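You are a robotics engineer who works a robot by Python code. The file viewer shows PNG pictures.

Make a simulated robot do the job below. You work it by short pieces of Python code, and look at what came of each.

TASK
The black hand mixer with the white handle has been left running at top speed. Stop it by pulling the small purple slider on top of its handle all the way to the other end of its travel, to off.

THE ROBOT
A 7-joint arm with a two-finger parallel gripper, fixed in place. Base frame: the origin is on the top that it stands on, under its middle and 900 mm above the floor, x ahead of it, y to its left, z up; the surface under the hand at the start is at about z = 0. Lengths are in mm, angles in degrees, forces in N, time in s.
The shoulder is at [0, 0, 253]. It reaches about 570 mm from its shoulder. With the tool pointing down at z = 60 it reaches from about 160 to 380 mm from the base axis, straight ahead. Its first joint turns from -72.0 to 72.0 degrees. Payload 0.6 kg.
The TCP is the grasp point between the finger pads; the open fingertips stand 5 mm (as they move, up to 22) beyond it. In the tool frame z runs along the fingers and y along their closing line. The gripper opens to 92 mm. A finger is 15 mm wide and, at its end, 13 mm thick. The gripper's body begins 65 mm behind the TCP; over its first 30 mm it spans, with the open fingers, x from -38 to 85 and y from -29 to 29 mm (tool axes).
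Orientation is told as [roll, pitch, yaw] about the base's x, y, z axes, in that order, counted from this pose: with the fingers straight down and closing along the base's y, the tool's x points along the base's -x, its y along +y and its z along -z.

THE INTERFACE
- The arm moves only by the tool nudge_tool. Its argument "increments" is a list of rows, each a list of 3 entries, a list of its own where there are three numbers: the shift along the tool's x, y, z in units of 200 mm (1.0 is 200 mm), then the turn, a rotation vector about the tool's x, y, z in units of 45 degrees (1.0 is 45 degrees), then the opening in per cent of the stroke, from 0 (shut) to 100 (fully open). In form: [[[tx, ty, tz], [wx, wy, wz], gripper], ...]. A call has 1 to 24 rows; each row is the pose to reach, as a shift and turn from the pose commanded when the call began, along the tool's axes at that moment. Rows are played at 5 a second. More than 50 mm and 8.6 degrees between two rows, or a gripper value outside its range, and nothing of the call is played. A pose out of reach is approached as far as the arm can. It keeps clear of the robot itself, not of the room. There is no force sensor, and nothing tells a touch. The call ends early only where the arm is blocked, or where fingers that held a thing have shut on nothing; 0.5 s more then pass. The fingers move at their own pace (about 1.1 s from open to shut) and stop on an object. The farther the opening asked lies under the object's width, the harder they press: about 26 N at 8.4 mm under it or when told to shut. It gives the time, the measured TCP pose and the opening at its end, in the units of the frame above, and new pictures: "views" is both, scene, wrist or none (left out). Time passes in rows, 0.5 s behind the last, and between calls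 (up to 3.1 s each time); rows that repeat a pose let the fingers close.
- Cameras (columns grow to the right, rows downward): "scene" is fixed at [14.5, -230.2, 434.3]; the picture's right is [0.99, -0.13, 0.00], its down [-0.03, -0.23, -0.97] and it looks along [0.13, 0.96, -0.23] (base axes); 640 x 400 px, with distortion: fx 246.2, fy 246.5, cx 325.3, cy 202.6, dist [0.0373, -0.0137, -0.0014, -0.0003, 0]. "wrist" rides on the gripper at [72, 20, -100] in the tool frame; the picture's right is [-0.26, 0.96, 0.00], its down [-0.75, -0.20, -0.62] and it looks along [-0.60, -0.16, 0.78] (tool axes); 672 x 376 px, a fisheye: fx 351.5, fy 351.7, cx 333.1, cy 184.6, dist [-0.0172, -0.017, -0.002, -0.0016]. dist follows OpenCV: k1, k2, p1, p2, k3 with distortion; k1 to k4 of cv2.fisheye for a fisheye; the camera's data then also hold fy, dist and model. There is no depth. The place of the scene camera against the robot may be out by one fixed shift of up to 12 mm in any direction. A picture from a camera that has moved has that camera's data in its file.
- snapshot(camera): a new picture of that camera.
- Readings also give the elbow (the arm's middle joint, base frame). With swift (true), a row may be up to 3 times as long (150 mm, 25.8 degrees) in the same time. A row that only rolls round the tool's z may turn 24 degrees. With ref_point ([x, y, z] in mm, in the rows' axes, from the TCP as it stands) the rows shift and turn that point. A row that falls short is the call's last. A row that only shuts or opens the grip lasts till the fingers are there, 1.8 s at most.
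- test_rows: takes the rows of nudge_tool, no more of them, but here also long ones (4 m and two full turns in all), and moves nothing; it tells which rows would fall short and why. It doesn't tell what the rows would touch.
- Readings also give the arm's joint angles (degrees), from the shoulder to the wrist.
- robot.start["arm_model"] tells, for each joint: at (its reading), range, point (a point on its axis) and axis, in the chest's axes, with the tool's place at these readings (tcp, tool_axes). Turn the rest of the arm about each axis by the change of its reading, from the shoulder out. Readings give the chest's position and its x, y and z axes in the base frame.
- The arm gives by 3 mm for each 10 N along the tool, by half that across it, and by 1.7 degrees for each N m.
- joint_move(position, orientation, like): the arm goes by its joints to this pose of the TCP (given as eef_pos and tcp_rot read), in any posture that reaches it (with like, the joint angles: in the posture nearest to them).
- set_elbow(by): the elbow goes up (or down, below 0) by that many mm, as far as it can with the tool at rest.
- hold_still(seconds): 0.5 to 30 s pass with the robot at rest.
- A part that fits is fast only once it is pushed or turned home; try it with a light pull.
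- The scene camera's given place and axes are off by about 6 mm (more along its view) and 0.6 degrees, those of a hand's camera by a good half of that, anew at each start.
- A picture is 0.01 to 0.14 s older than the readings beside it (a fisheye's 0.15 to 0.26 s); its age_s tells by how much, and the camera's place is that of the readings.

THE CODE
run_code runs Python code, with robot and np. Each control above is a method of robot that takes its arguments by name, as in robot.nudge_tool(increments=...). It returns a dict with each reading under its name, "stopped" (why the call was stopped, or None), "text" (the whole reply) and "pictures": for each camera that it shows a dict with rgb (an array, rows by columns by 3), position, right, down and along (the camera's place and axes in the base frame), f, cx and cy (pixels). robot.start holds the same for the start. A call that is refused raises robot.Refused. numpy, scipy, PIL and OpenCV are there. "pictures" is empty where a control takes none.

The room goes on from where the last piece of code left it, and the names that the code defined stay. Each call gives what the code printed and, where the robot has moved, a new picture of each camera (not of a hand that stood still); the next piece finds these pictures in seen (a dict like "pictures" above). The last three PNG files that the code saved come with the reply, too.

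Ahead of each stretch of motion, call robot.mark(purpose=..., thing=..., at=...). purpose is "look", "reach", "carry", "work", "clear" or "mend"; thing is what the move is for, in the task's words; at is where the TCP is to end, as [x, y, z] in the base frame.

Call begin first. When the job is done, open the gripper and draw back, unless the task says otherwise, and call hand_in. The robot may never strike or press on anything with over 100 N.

Request:
begin()

```text
The code runs in /workdir/runs/start0.
time: 0.0
eef_pos: [167.4, -25.5, 307.7]
tcp_rot: [0.0, 0.0, 0.0]
gripper_width: 91.9
joint angles: [6.0, -11.3, -3.0, 93.0, -4.1, 98.3, -4.9]
elbow: [-15.0, -1.5, 440.5]
chest position: [0.2, 0.5, 253.1]
chest axes: [[1.0, 0.0, 0.0], [0.0, 1.0, 0.0], [0.0, 0.0, 1.0]]
at 0 s; pictures: scene, wrist
```

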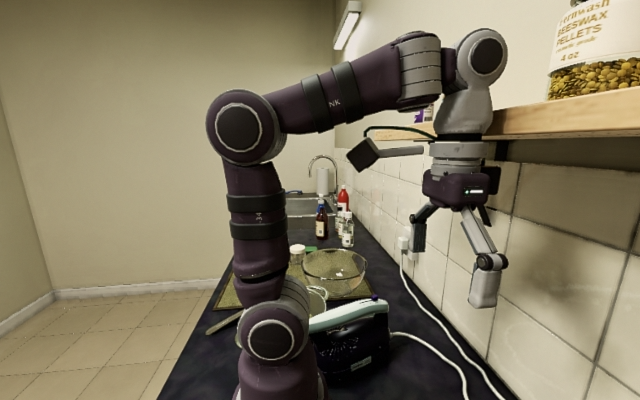

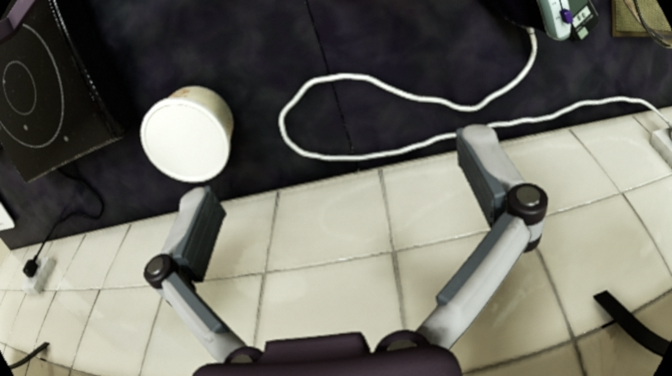

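```python
import cv2, json
from PIL import Image
s=robot.start
print({k:v for k,v in s.items() if k not in ('pictures',)})
for c,p in s['pictures'].items():
    print(c,{k:v for k,v in p.items() if k!='rgb'})
def crop(p,box,k,name):
    im=Image.fromarray(p['rgb']).crop(box); im=im.resize((im.width*k,im.height*k),Image.BICUBIC); im.save(name)
crop(s['pictures']['scene'],(270,240,430,400),6,'a.png')
crop(s['pictures']['wrist'],(492,0,672,100),6,'b.png')
crop(s['pictures']['scene'],(0,0,640,400),2,'c.png')
```

```text
{'stopped': None, 'text': 'time: 0.0\neef_pos: [167.4, -25.5, 307.7]\ntcp_rot: [0.0, 0.0, 0.0]\ngripper_width: 91.9\njoint angles: [6.0, -11.3, -3.0, 93.0, -4.1, 98.3, -4.9]\nelbow: [-15.0, -1.5, 440.5]\nchest position: [0.2, 0.5, 253.1]\nchest axes: [[1.0, 0.0, 0.0], [0.0, 1.0, 0.0], [0.0, 0.0, 1.0]]', 'time': 0.0, 'eef_pos': [167.4, -25.5, 307.7], 'tcp_rot': [0.0, 0.0, 0.0], 'gripper_width': 91.9, 'joint angles': [6.0, -11.3, -3.0, 93.0, -4.1, 98.3, -4.9], 'elbow': [-15.0, -1.5, 440.5], 'chest position': [0.2, 0.5, 253.1], 'chest axes': [[1.0, 0.0, 0.0], [0.0, 1.0, 0.0], [0.0, 0.0, 1.0]], 'arm_model': {'at': [5.97, -11.34, -3.03, 93.05, -4.12, 98.3, -4.86], 'range': [[-69.0, 69.0], [-84.0, 118.0], [-147.0, 147.0], [2.0, 147.0], [-84.0, 84.0], [-115.0, 115.0], [-172.0, 172.0]], 'point': [[0.0, 0.0, -103.0], [0.0, 0.0, 0.0], [-11.2, 1.2, 55.9], [-15.3, 0.4, 190.7], [121.1, -21.5, 233.7], [167.6, -25.5, 240.5], [167.6, -25.5, 182.5]], 'axis': [[0.0, 0.0, -1.0], [0.104, 0.9946, 0.0], [-0.1956, 0.0205, 0.9805], [0.1554, 0.9878, 0.0104], [0.1439, -0.0122, -0.9895], [0.0849, 0.9964, 0.0], [0.0, 0.0, -1.0]], 'slides': [False, False, False, False, False, False, False], 'tcp': [167.6, -25.5, 56.5], 'tool_axes': [[-1.0, 0.0001, 0.0], [0.0001, 1.0, 0.0], [0.0, 0.0, -1.0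]]}}
scene {'position': array([  14.5, -230.2,  434.3]), 'right': array([ 0.9914, -0.131 ,  0.    ]), 'down': array([-0.0304, -0.23  , -0.9727]), 'along': array([ 0.1274,  0.9643, -0.232 ]), 'f': 246.2, 'cx': 325.3, 'cy': 202.6, 'fy': 246.5, 'dist': array([ 0.0373, -0.0137, -0.0014, -0.0003,  0.    ]), 'model': 'radial', 'age_s': 0.085}
wrist {'position': array([ 95.4,  -5.1, 409.7]), 'right': array([ 2.633e-01,  9.647e-01, -8.000e-04]), 'down': array([ 0.7531, -0.2051,  0.6251]), 'along': array([ 0.6029, -0.1651, -0.7805]), 'f': 351.5, 'cx': 333.1, 'cy': 184.6, 'fy': 351.7, 'dist': array([-0.0172, -0.017 , -0.002 , -0.0016]), 'model': 'fisheye', 'age_s': 0.203}
at 0 s; pictures: a.png, b.png, c.png
```

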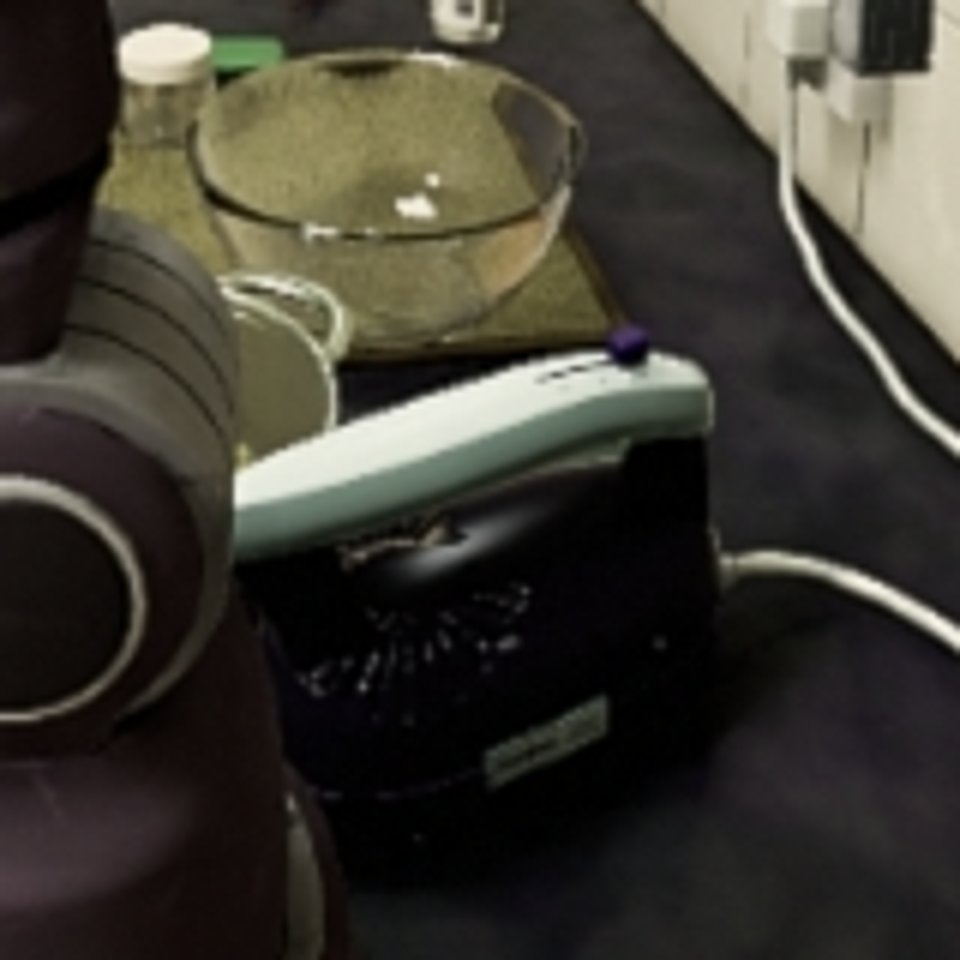

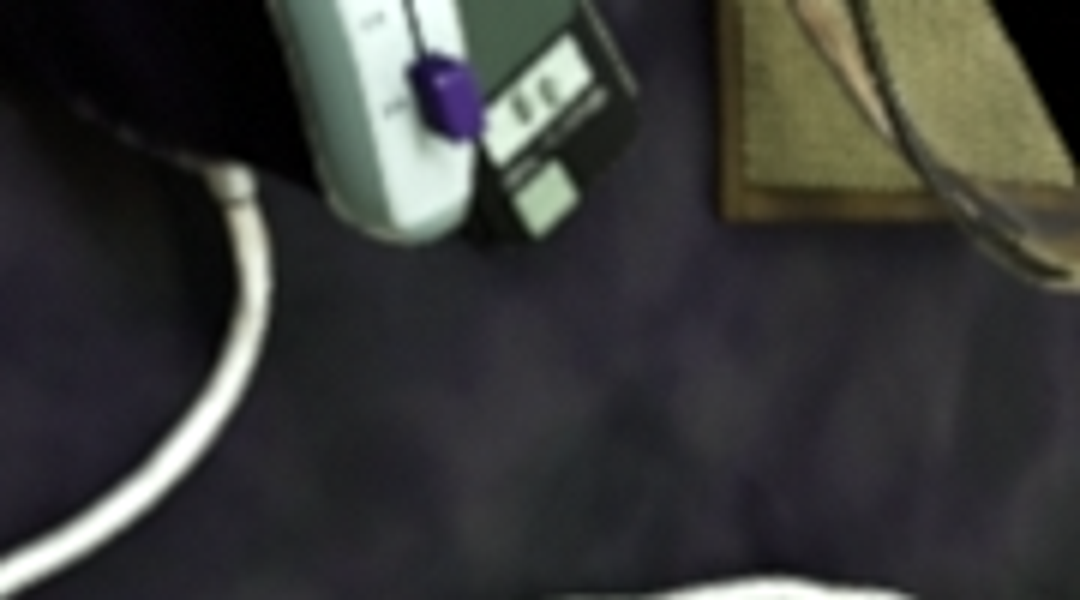

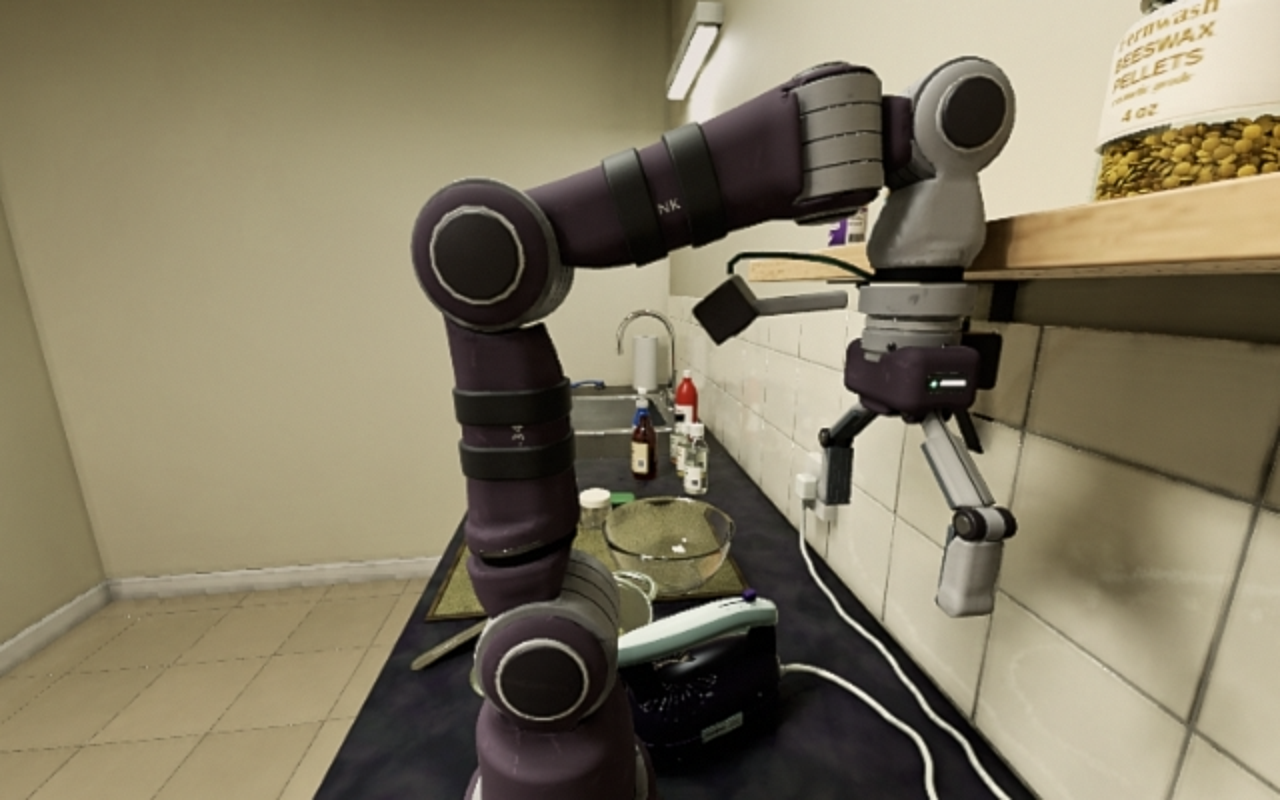

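```python
from scipy.spatial.transform import Rotation as Ro
def Rc(p):
    R=np.array([p['right'],p['down'],p['along']],float).T
    u,_,vt=np.linalg.svd(R); return u@vt
def Kk(p): return np.array([[p['f'],0,p['cx']],[0,p['fy'],p['cy']],[0,0,1]],float)
def ray(p,uv):
    a=np.array(uv,float).reshape(1,1,2)
    if p['model']=='fisheye': n=cv2.fisheye.undistortPoints(a,Kk(p),np.array(p['dist'],float))
    else: n=cv2.undistortPoints(a,Kk(p),np.array(p['dist'],float))
    d=Rc(p)@np.r_[n.ravel(),1]; return np.array(p['position'],float),d/np.linalg.norm(d)
def proj(p,X):
    X=np.atleast_2d(np.array(X,float)); c=((X-p['position'])@Rc(p)).reshape(-1,1,3)
    if p['model']=='fisheye': u,_=cv2.fisheye.projectPoints(c,np.zeros(3),np.zeros(3),Kk(p),np.array(p['dist'],float))
    else: u,_=cv2.projectPoints(c,np.zeros(3),np.zeros(3),Kk(p),np.array(p['dist'],float))
    return u.reshape(-1,2)
def tri(*rs):
    A=np.zeros((3,3));b=np.zeros(3)
    for o,d in rs:
        M=np.eye(3)-np.outer(d,d);A+=M;b+=M@o
    X=np.linalg.solve(A,b)
    return X,[np.linalg.norm(np.cross(X-o,d)) for o,d in rs]
def onz(p,uv,z):
    o,d=ray(p,uv); return o+d*(z-o[2])/d[2]
def onx(p,uv,x):
    o,d=ray(p,uv); return o+d*(x-o[0])/d[0]
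np.set_printoptions(precision=2,suppress=True)
S0=s['pictures']['scene'];W0=s['pictures']['wrist']
X,e=tri(ray(S0,(374.2,297)),ray(W0,(566.2,15.8)));print(X,e)
print('cord',tri(ray(S0,(391,334.3)),ray(W0,(530.3,30))))
print('handle end',tri(ray(S0,(386.5,301)),ray(W0,(562,38))))
for uv in [(360,302.7),(371,300.5),(310,321),(330,313.5),(350,305.5)]:
    print(uv,onz(S0,uv,X[2]-6))
print('wall', [onz(W0,uv,0) for uv in [(275,189),(380,166),(570,126)]],[onz(S0,uv,0) for uv in [(487,362),(413,281)]])
print('base',[onz(S0,uv,0) for uv in [(335,386),(388,364)]])
for uv in [(375,131),(375,139),(494,110),(494,136),(639,86),(639,130)]:
    print(uv,[onx(S0,uv,x) for x in (200,220,250)])
```

```text
[171.41 186.32 138.6 ] [np.float64(4.027465573422754), np.float64(4.027465573422679)]
cord (array([217.95, 202.04,  34.16]), [np.float64(3.397789408700387), np.float64(3.397789408700311)])
handle end (array([197.65, 188.29, 126.34]), [np.float64(3.5363494234902886), np.float64(3.536349423490285)])
(360, 302.7) [137.16 181.4  132.6 ]
(371, 300.5) [160.57 185.38 132.6 ]
(310, 321) [ 36.92 143.46 132.6 ]
(330, 313.5) [ 74.48 158.04 132.6 ]
(350, 305.5) [115.88 175.56 132.6 ]
wall [array([ 396.89, -179.46,    0.  ]), array([396.49, -17.47,  -0.  ]), array([395.96, 297.48,   0.  ])] [array([396.15, 144.56,  -0.  ]), array([391.69, 450.01,  -0.  ])]
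base [array([ 80.47, 132.47,   0.  ]), array([194.56, 164.3 ,   0.  ])]
(375, 131) [array([200.  , 325.42, 461.37]), array([220.  , 385.33, 464.29]), array([250.  , 475.19, 468.66])]
(375, 139) [array([200.  , 322.72, 444.13]), array([220.  , 382.34, 445.19]), array([250.  , 471.76, 446.77])]
(494, 110) [array([200.  ,  -9.12, 463.34]), array([220.  ,  14.72, 466.47]), array([250.  ,  50.48, 471.17])]
(494, 136) [array([200.  , -14.06, 440.28]), array([220.  ,   9.24, 440.92]), array([250.  ,  44.2 , 441.89])]
(639, 86) [array([ 200.  , -107.92,  463.3 ]), array([220.  , -94.73, 466.43]), array([250.  , -74.95, 471.12])]
(639, 130) [array([ 200.  , -112.78,  440.46]), array([ 220.  , -100.12,  441.12]), array([250.  , -81.13, 442.12])]
at 0 s; pictures: none, as the robot has not moved
```

```python
crop(S0,(360,90,560,240),6,'a.png')
crop(W0,(552,256,672,376),6,'b.png')
for uv in [(600,295),(46,344)]: print(onx(W0,uv,394))
print(onx(S0,(488,224),394))
```

```text
[394.   180.23 281.05]
[ 394.   -577.68  282.58]
[394.   192.24 278.92]
at 0 s; pictures: a.png, b.png
```

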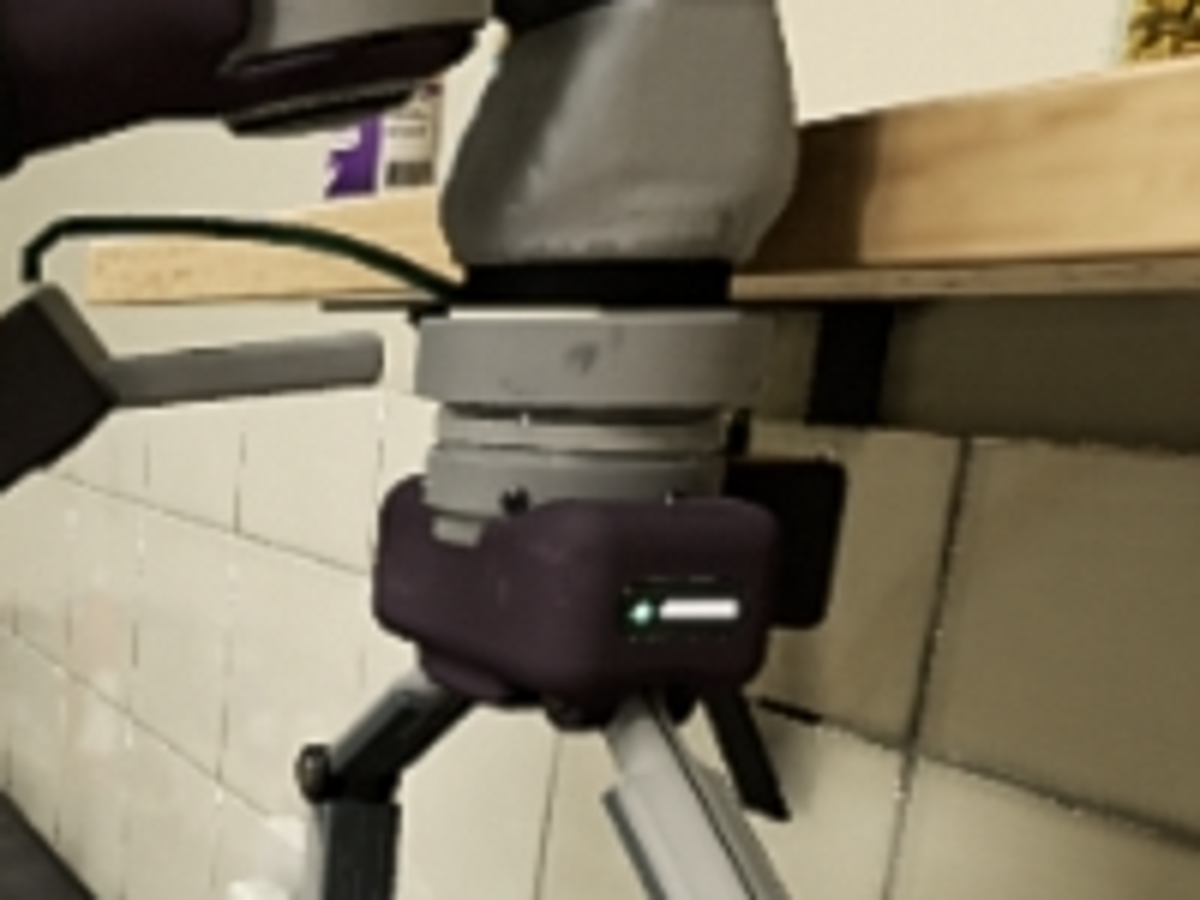

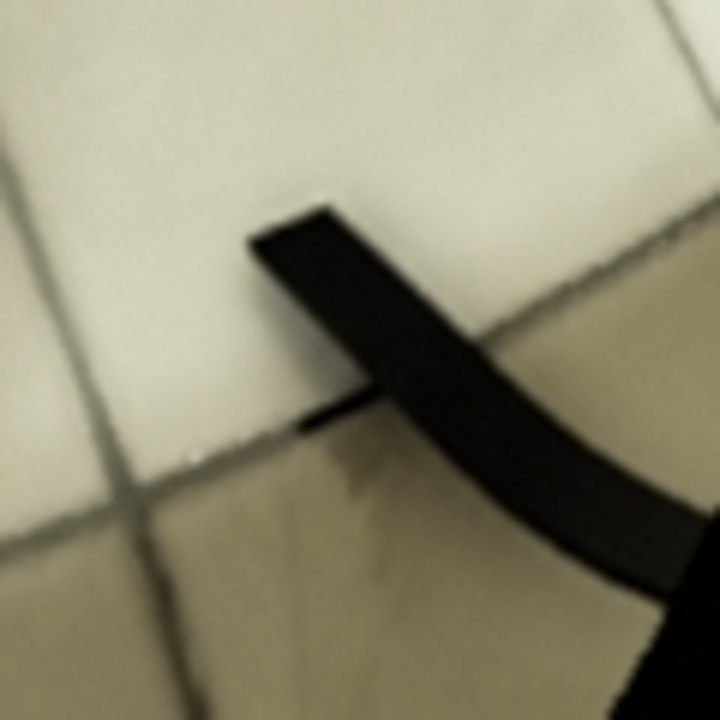

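```python
R0=np.diag([-1.,1,-1])
def Rrpy(r): return Ro.from_euler('xyz',r,degrees=True).as_matrix()@R0
cmd={'p':np.array([167.6,-25.5,308.5]),'R':Rrpy([0,0,0])}
def rows_for(poses):
    out=[]
    for p,R,g in poses:
        t=cmd['R'].T@(np.array(p)-cmd['p'])/200
        w=Ro.from_matrix(cmd['R'].T@R).as_rotvec(degrees=True)/45
        out.append([t.tolist(),w.tolist(),float(g)])
    return out
def play(poses,views='both'):
    r=robot.nudge_tool(increments=rows_for(poses),views=views)
    cmd['p']=np.array(poses[-1][0],float);cmd['R']=poses[-1][1]
    print(r['text'],r['stopped']);return r
def ease(n): 
    t=np.arange(1,n+1)/n; return t*t*(3-2*t)
P0=cmd['p'].copy();P1=np.array([170,185,200.])
poses=[]
for u in ease(13):
    p=P0+(P1-P0)*u+np.array([-12,0,0])*np.sin(np.pi*u)
    poses.append((p,Rrpy([0,0,17*u]),max(0,100*(1-u*1.3))))
print(robot.test_rows(increments=rows_for(poses))['text'])
```

```text
every row is in reach
at 0 s; pictures: scene, wrist
```

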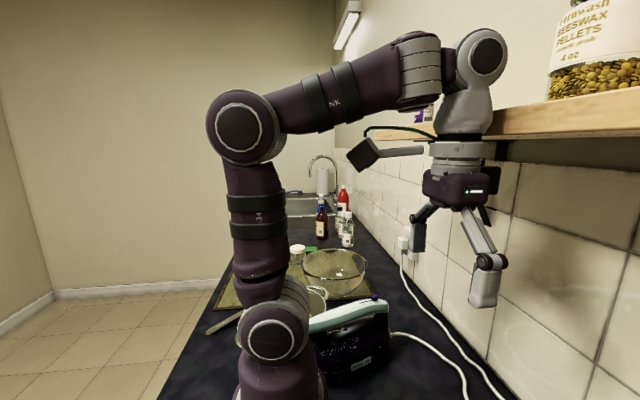

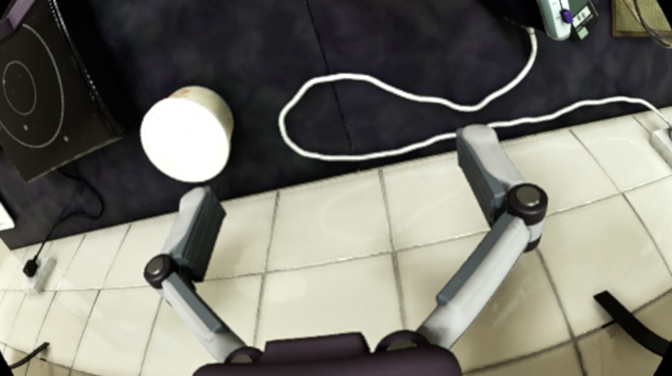

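```python
robot.mark(purpose="reach",thing="purple slider on the hand mixer's handle",at=P1.tolist())
r1=play(poses)
W1=r1['pictures']['wrist'];S1=r1['pictures']['scene']
print({k:v for k,v in W1.items() if k!='rgb'})
```

```text
time: 3.1
eef_pos: [169.9, 184.9, 200.6]
tcp_rot: [-0.3, 0.1, 17.0]
gripper_width: 0.1
joint angles: [-42.7, 13.7, 6.7, 97.6, 4.7, 68.9, 27.8]
elbow: [50.5, 50.0, 432.9]
joints allow a turn about the tool's z of: [180.0, -210.0]
chest position: [0.2, 0.5, 253.1]
chest axes: [[1.0, 0.0, 0.0], [0.0, 1.0, 0.0], [0.0, 0.0, 1.0]] None
{'position': array([ 94.4, 182.8, 301.6]), 'right': array([-0.03,  1.  , -0.  ]), 'down': array([0.78, 0.03, 0.62]), 'along': array([ 0.62,  0.02, -0.78]), 'f': 351.5, 'cx': 333.1, 'cy': 184.6, 'fy': 351.7, 'dist': array([-0.02, -0.02, -0.  , -0.  ]), 'model': 'fisheye', 'age_s': 0.202}
at 3 s; pictures: scene, wrist
```

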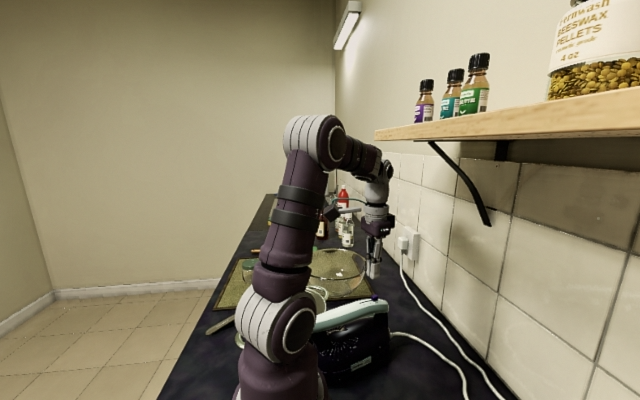

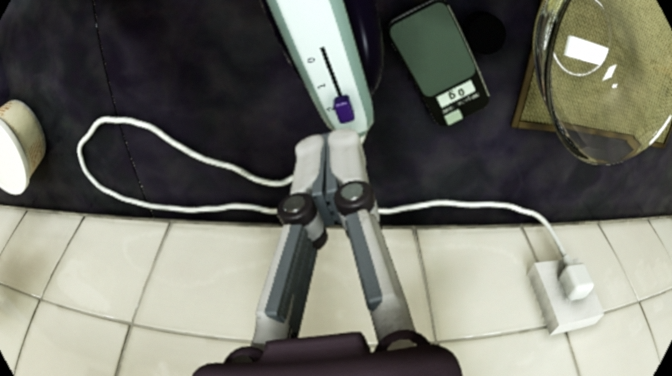

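```python
def avg(cam,n=6):
    ps=[robot.snapshot(camera=cam)['pictures'][cam] for _ in range(n)]
    p=dict(ps[-1]);p['rgb']=np.mean([q['rgb'] for q in ps],0).round().astype(np.uint8);return p
W1=seen['wrist'];S1=seen['scene']
print(W1['position'],W1['along'])
crop(W1,(280,30,400,170),8,'a.png')
crop(S1,(335,250,405,320),14,'b.png')
crop(W0,(535,0,595,50),16,'c.png')
```

```text
[ 94.4 182.8 301.6] [ 0.62  0.02 -0.78]
at 3 s; pictures: a.png, b.png, c.png
```

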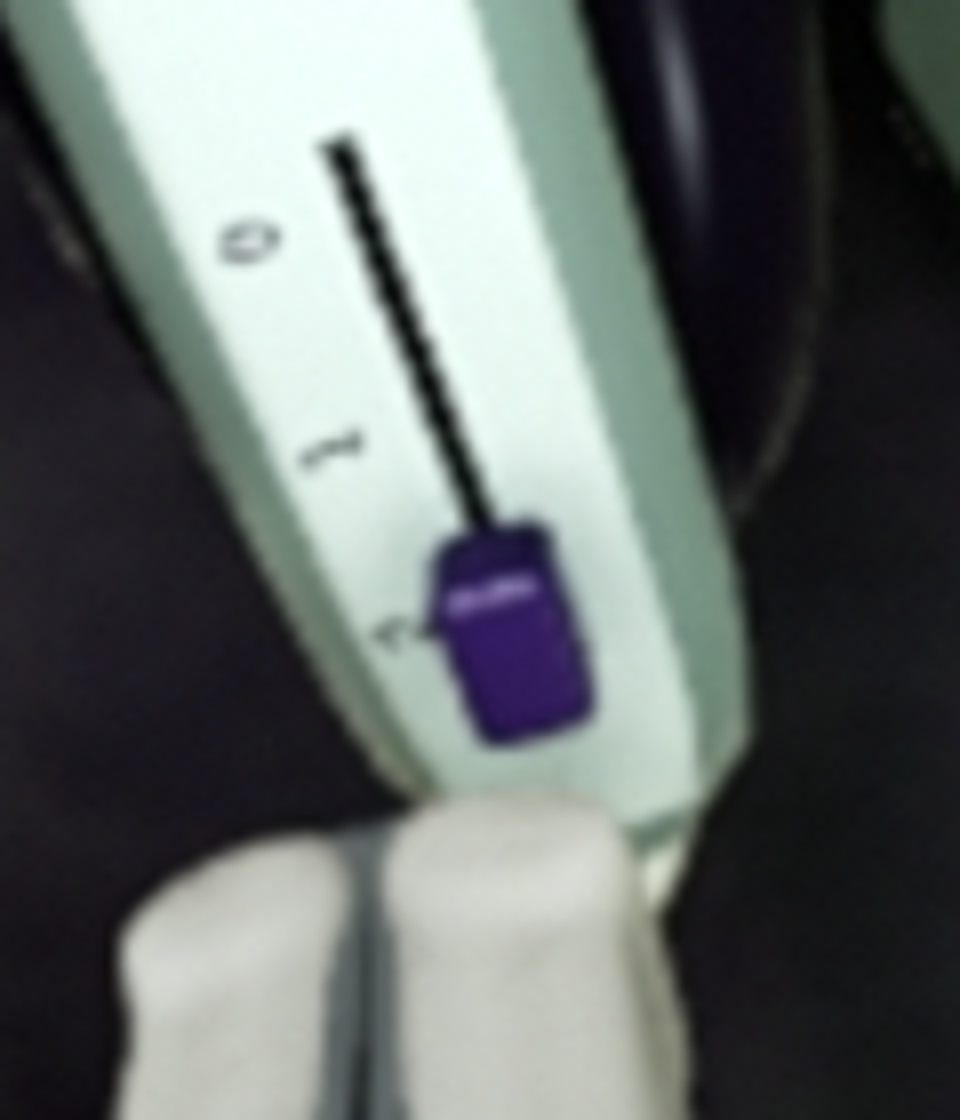

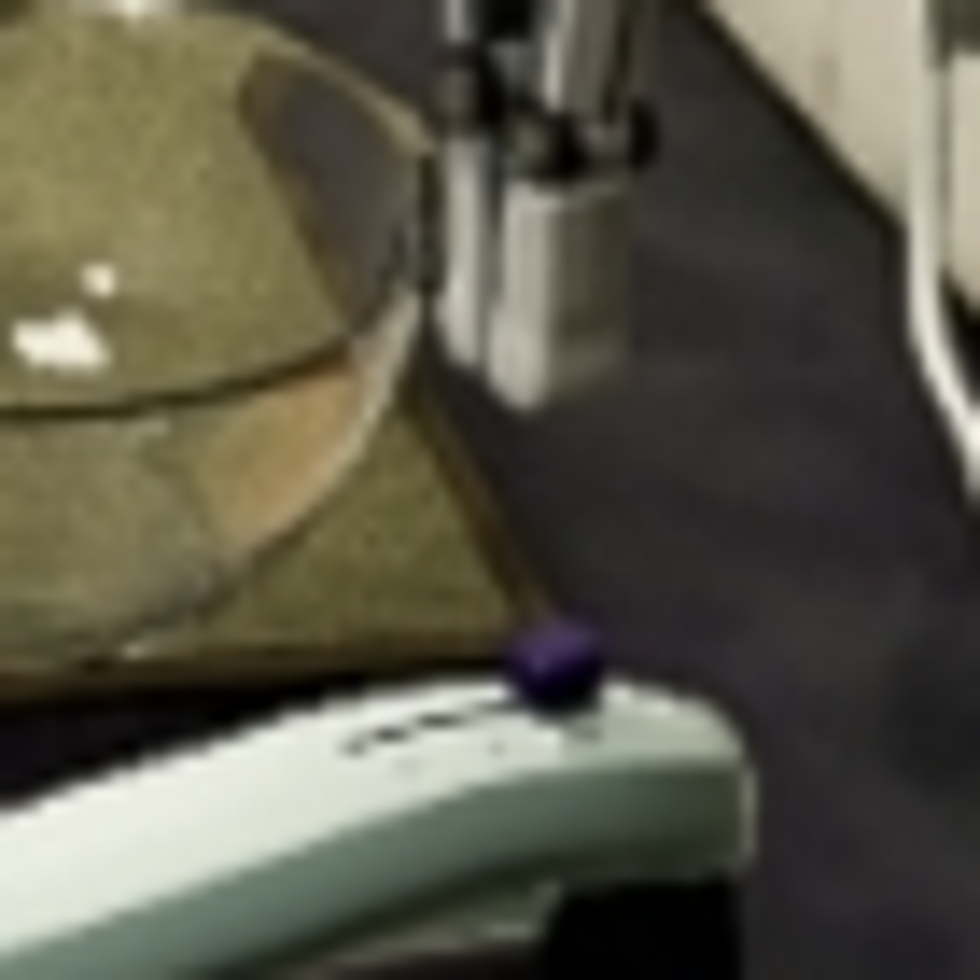

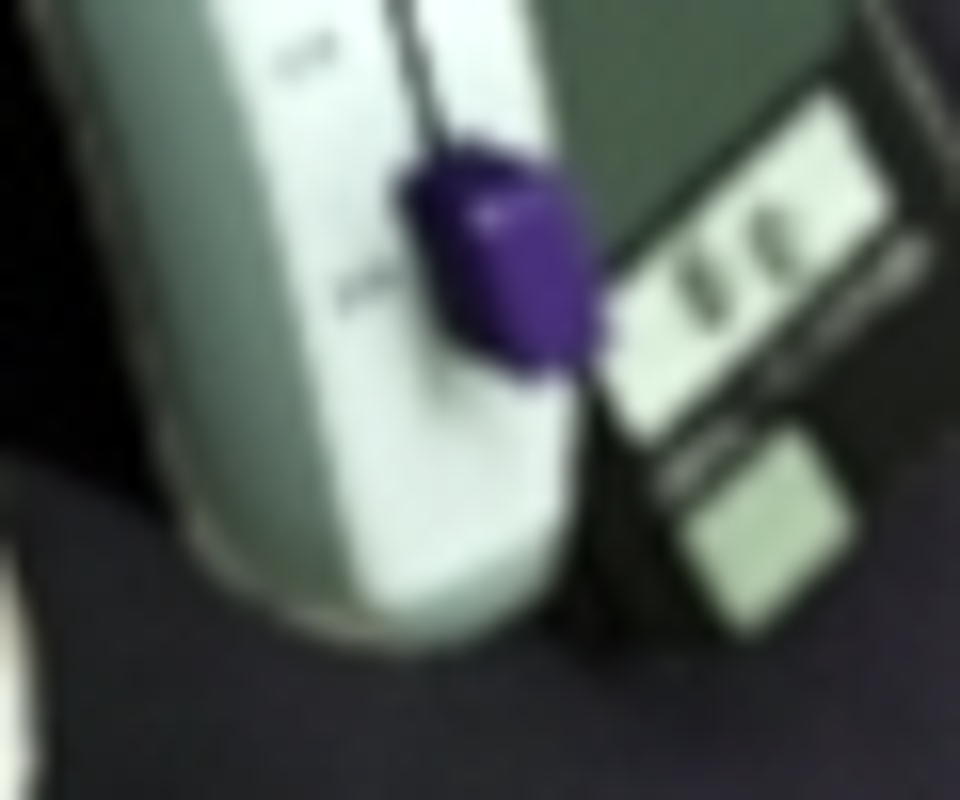

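```python
def cp(o,k): return lambda x,y:(o[0]+x/k-.5,o[1]+y/k-.5)
w1=cp((280,30),8);s1=cp((335,250),14);w0=cp((535,0),16)
F={'1':dict(W1=w1(332,450),W0=w0(308,58),S=s1(497,748)),
'2':dict(W1=w1(405,635),W0=w0(365,288),S=s1(585,735)),
'0':dict(W1=w1(250,242),S=s1(408,768)),
'slotend':dict(W1=w1(337,143),S=s1(345,750)),
'slotmeet':dict(W1=w1(484,530),W0=w0(436,150),S=s1(522,705)),
'corner':dict(W1=w1(452,603),W0=w0(488,213)),
'top':dict(W1=w1(515,660),W0=w0(540,280),S=s1(555,642))}
C=dict(W0=W0,W1=W1,S=S1)
for k,f in F.items():
    if 'W0' in f: print(k,'ww',*tri(ray(W0,f['W0']),ray(W1,f['W1'])))
    if 'S' in f: print(k,'ws',*tri(ray(S1,f['S']),ray(W1,f['W1'])))
print('tip',tri(ray(W1,w1(362,825)),ray(S1,s1(487,375))))
Rt=Rrpy(r1['tcp_rot']);pt=np.array(r1['eef_pos'])
for z in (5,10,15,18,20,22):
    X=pt+Rt@[7.5,0,z]; print(z,(proj(W1,X)+.5-[280,30])*8,(proj(S1,X)+.5-[335,250])*14)
crop(W1,(380,0,672,200),4,'a.png')
crop(W0,(512,0,672,180),6,'b.png')
```

```text
1 ww [165.64 178.17 128.76] [np.float64(0.3257741400318753), np.float64(0.3257741400319017)]
1 ws [159.88 178.55 133.73] [np.float64(3.7477882695678177), np.float64(3.747788269567781)]
2 ww [180.73 183.33 125.75] [np.float64(0.3339104183355217), np.float64(0.3339104183355519)]
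2 ws [174.19 183.44 131.32] [np.float64(3.718083744379528), np.float64(3.718083744379587)]
0 ws [145.57 173.45 135.14] [np.float64(3.5900658719970195), np.float64(3.5900658719969774)]
slotend ws [138.64 178.7  134.83] [np.float64(4.057225946138423), np.float64(4.0572259461383915)]
slotmeet ww [171.93 188.44 127.14] [np.float64(0.30067335160666536), np.float64(0.30067335160664477)]
slotmeet ws [166.15 188.38 132.96] [np.float64(3.206839504138701), np.float64(3.20683950413866)]
corner ww [173.53 186.3  135.57] [np.float64(0.25938087150355715), np.float64(0.2593808715035668)]
top ww [177.97 190.62 134.78] [np.float64(0.2597905465523701), np.float64(0.25979054655236455)]
top ws [171.26 190.35 141.44] [np.float64(3.254803925066461), np.float64(3.254803925066445)]
tip (array([156.15, 181.47, 189.47]), [np.float64(2.8940043614107185), np.float64(2.8940043614107873)])
5 [[384.63 956.66]] [[550.89 315.42]]
10 [[385.68 898.2 ]] [[549.38 348.83]]
15 [[386.68 843.45]] [[547.88 382.09]]
18 [[387.26 812.26]] [[546.99 401.98]]
20 [[387.63 792.11]] [[546.4  415.21]]
22 [[388.   772.47]] [[545.8  428.42]]
at 3 s; pictures: a.png, b.png
```

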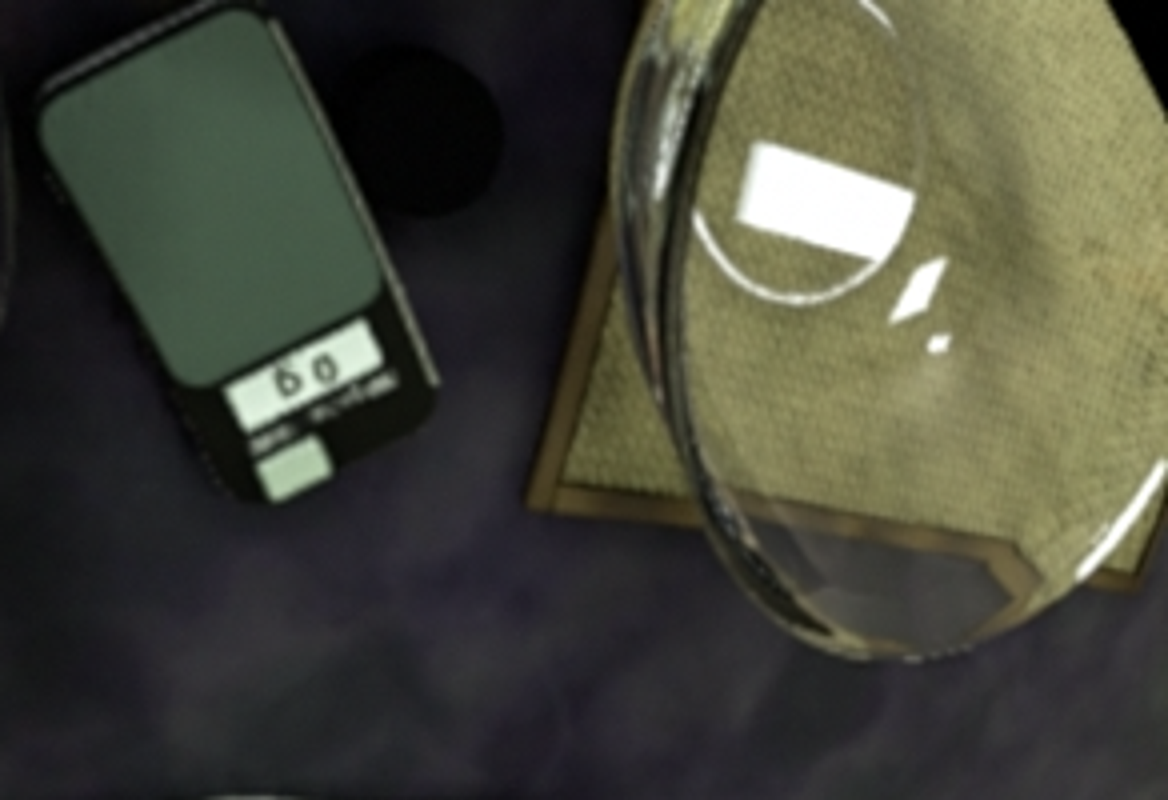

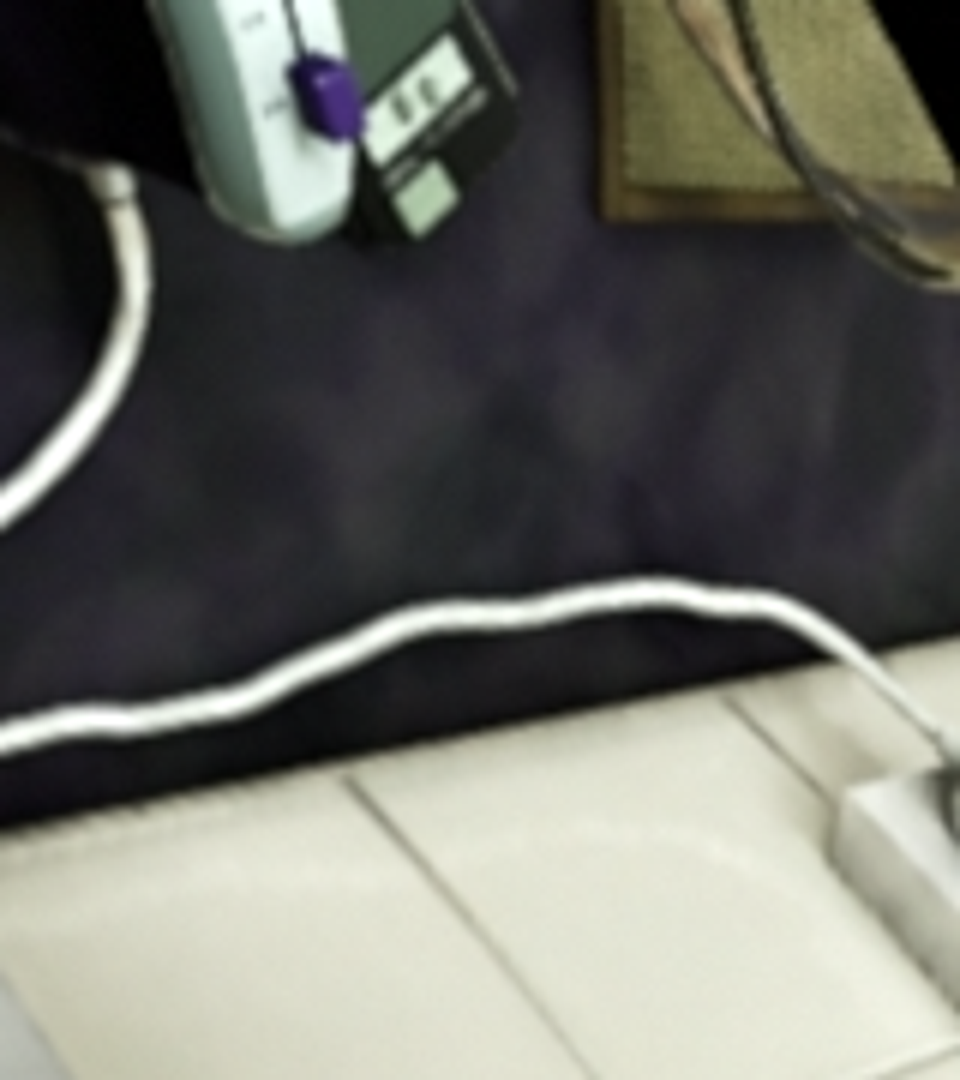

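```python
def mont(items,name,k=8,h=20):
    ims=[]
    for p,(u,v) in items:
        im=Image.fromarray(p['rgb']).crop((u-h,v-h,u+h,v+h)).resize((2*h*k,2*h*k),Image.BICUBIC)
        a=np.array(im); c=h*k
        cv2.drawMarker(a,(c,c),(255,0,0),cv2.MARKER_CROSS,14,1); cv2.putText(a,f"{u},{v}",(3,14),0,.5,(255,0,0),1)
        ims.append(a)
    while len(ims)%4: ims.append(np.zeros_like(ims[0]))
    Image.fromarray(np.vstack([np.hstack(ims[i:i+4]) for i in range(0,len(ims),4)])).save(name)
mont([(W0,(156,268)),(W0,(528,197)),(W1,(294,204)),(W1,(352,192)),(W0,(205,195)),(W0,(465,135)),(S0,(485,263)),(S0,(414,219)),(S0,(482,298)),(S0,(418,245))],'a.png')
crop(W1,(0,188,672,376),2,'b.png')
crop(S1,(380,180,640,400),5,'c.png')
```

```text
at 3 s; pictures: a.png, b.png, c.png
```

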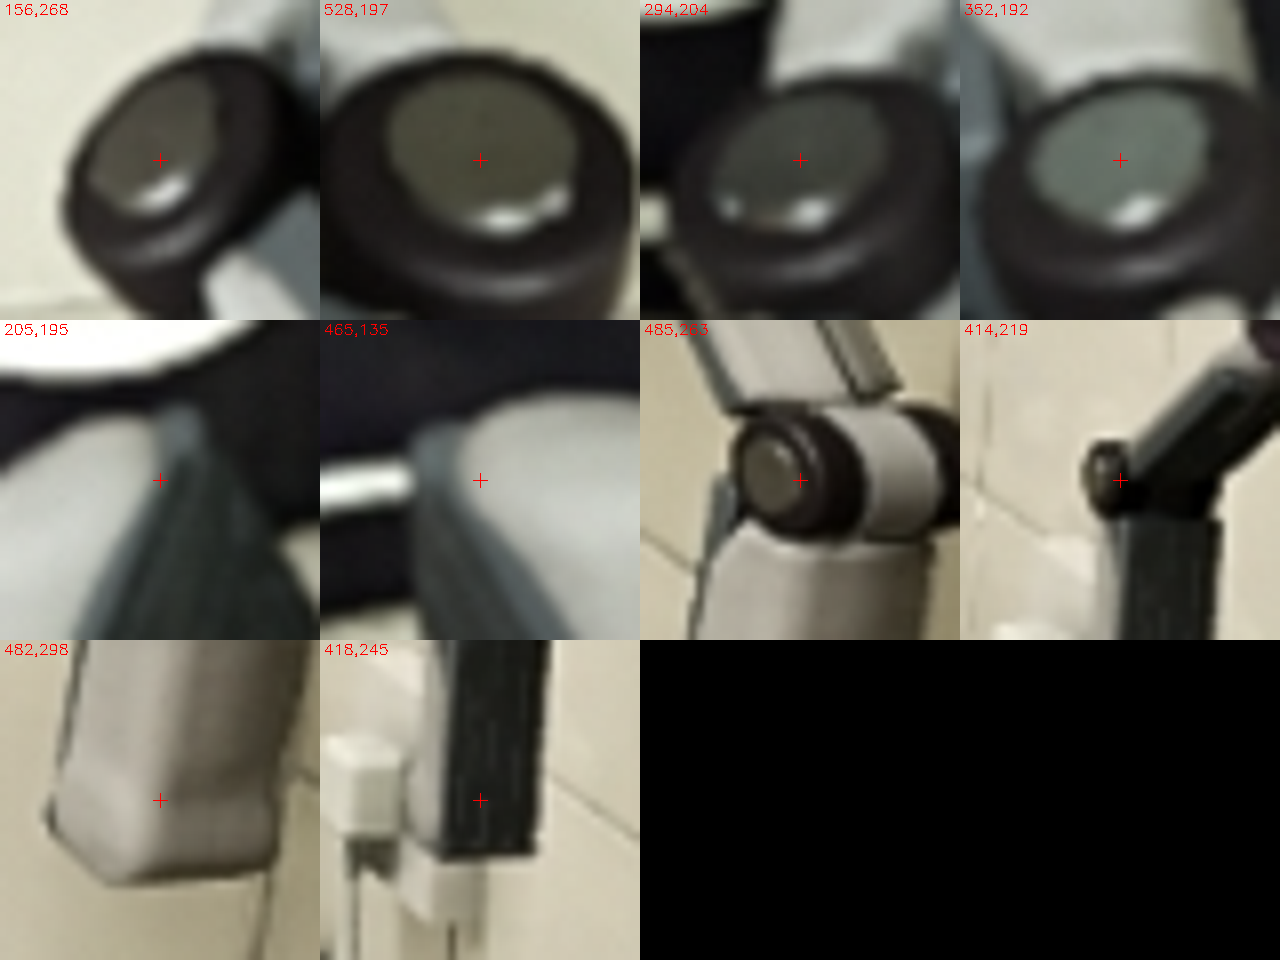

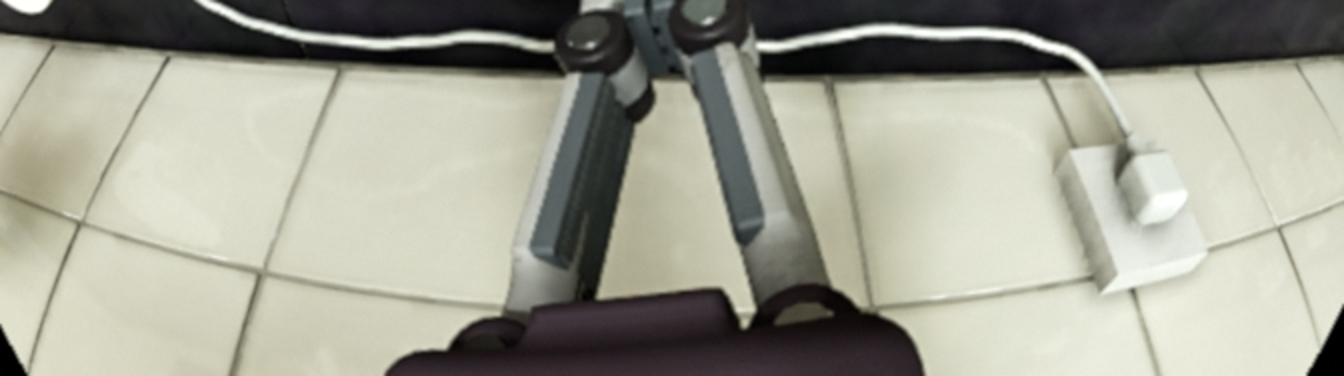

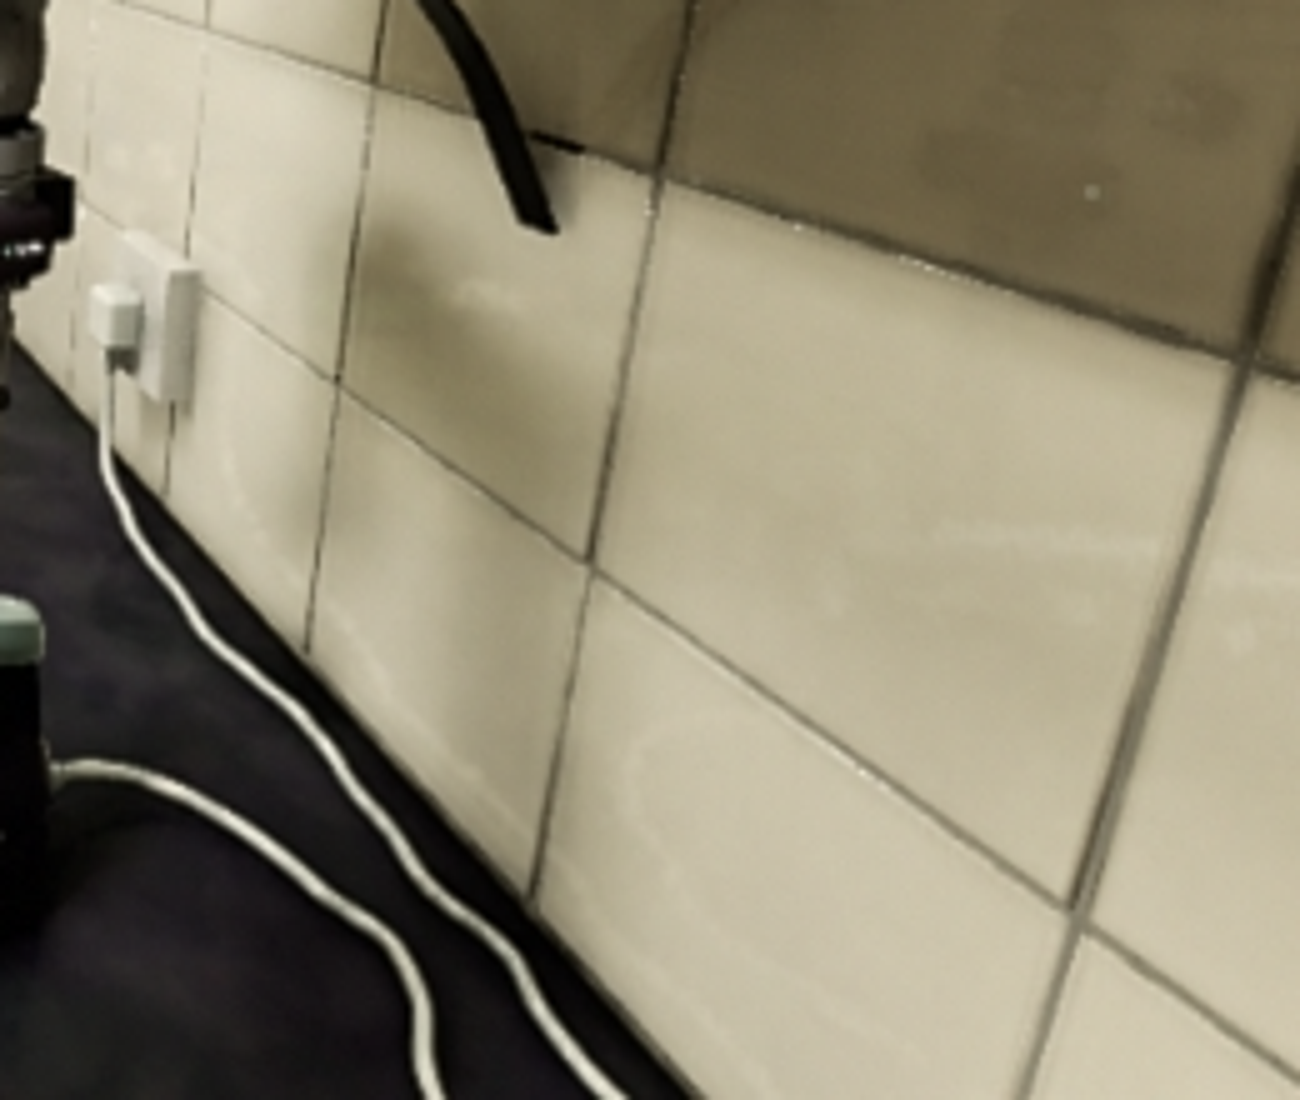

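```python
mont([(W0,(394,251)),(W1,(131,324)),(S1,(596,364)),(W0,(622,193)),(W1,(435,341)),(S1,(448,256)),(W0,(265,272)),(W1,(40,298)),(W0,(574,340)),(S1,(512,216)),(W0,(380,167)),(W1,(170,222)),(W0,(570,129)),(W1,(414,227)),(S1,(442,310)),(S1,(373,268))],'a.png',k=12,h=12)
```

```text
at 3 s; pictures: a.png
```

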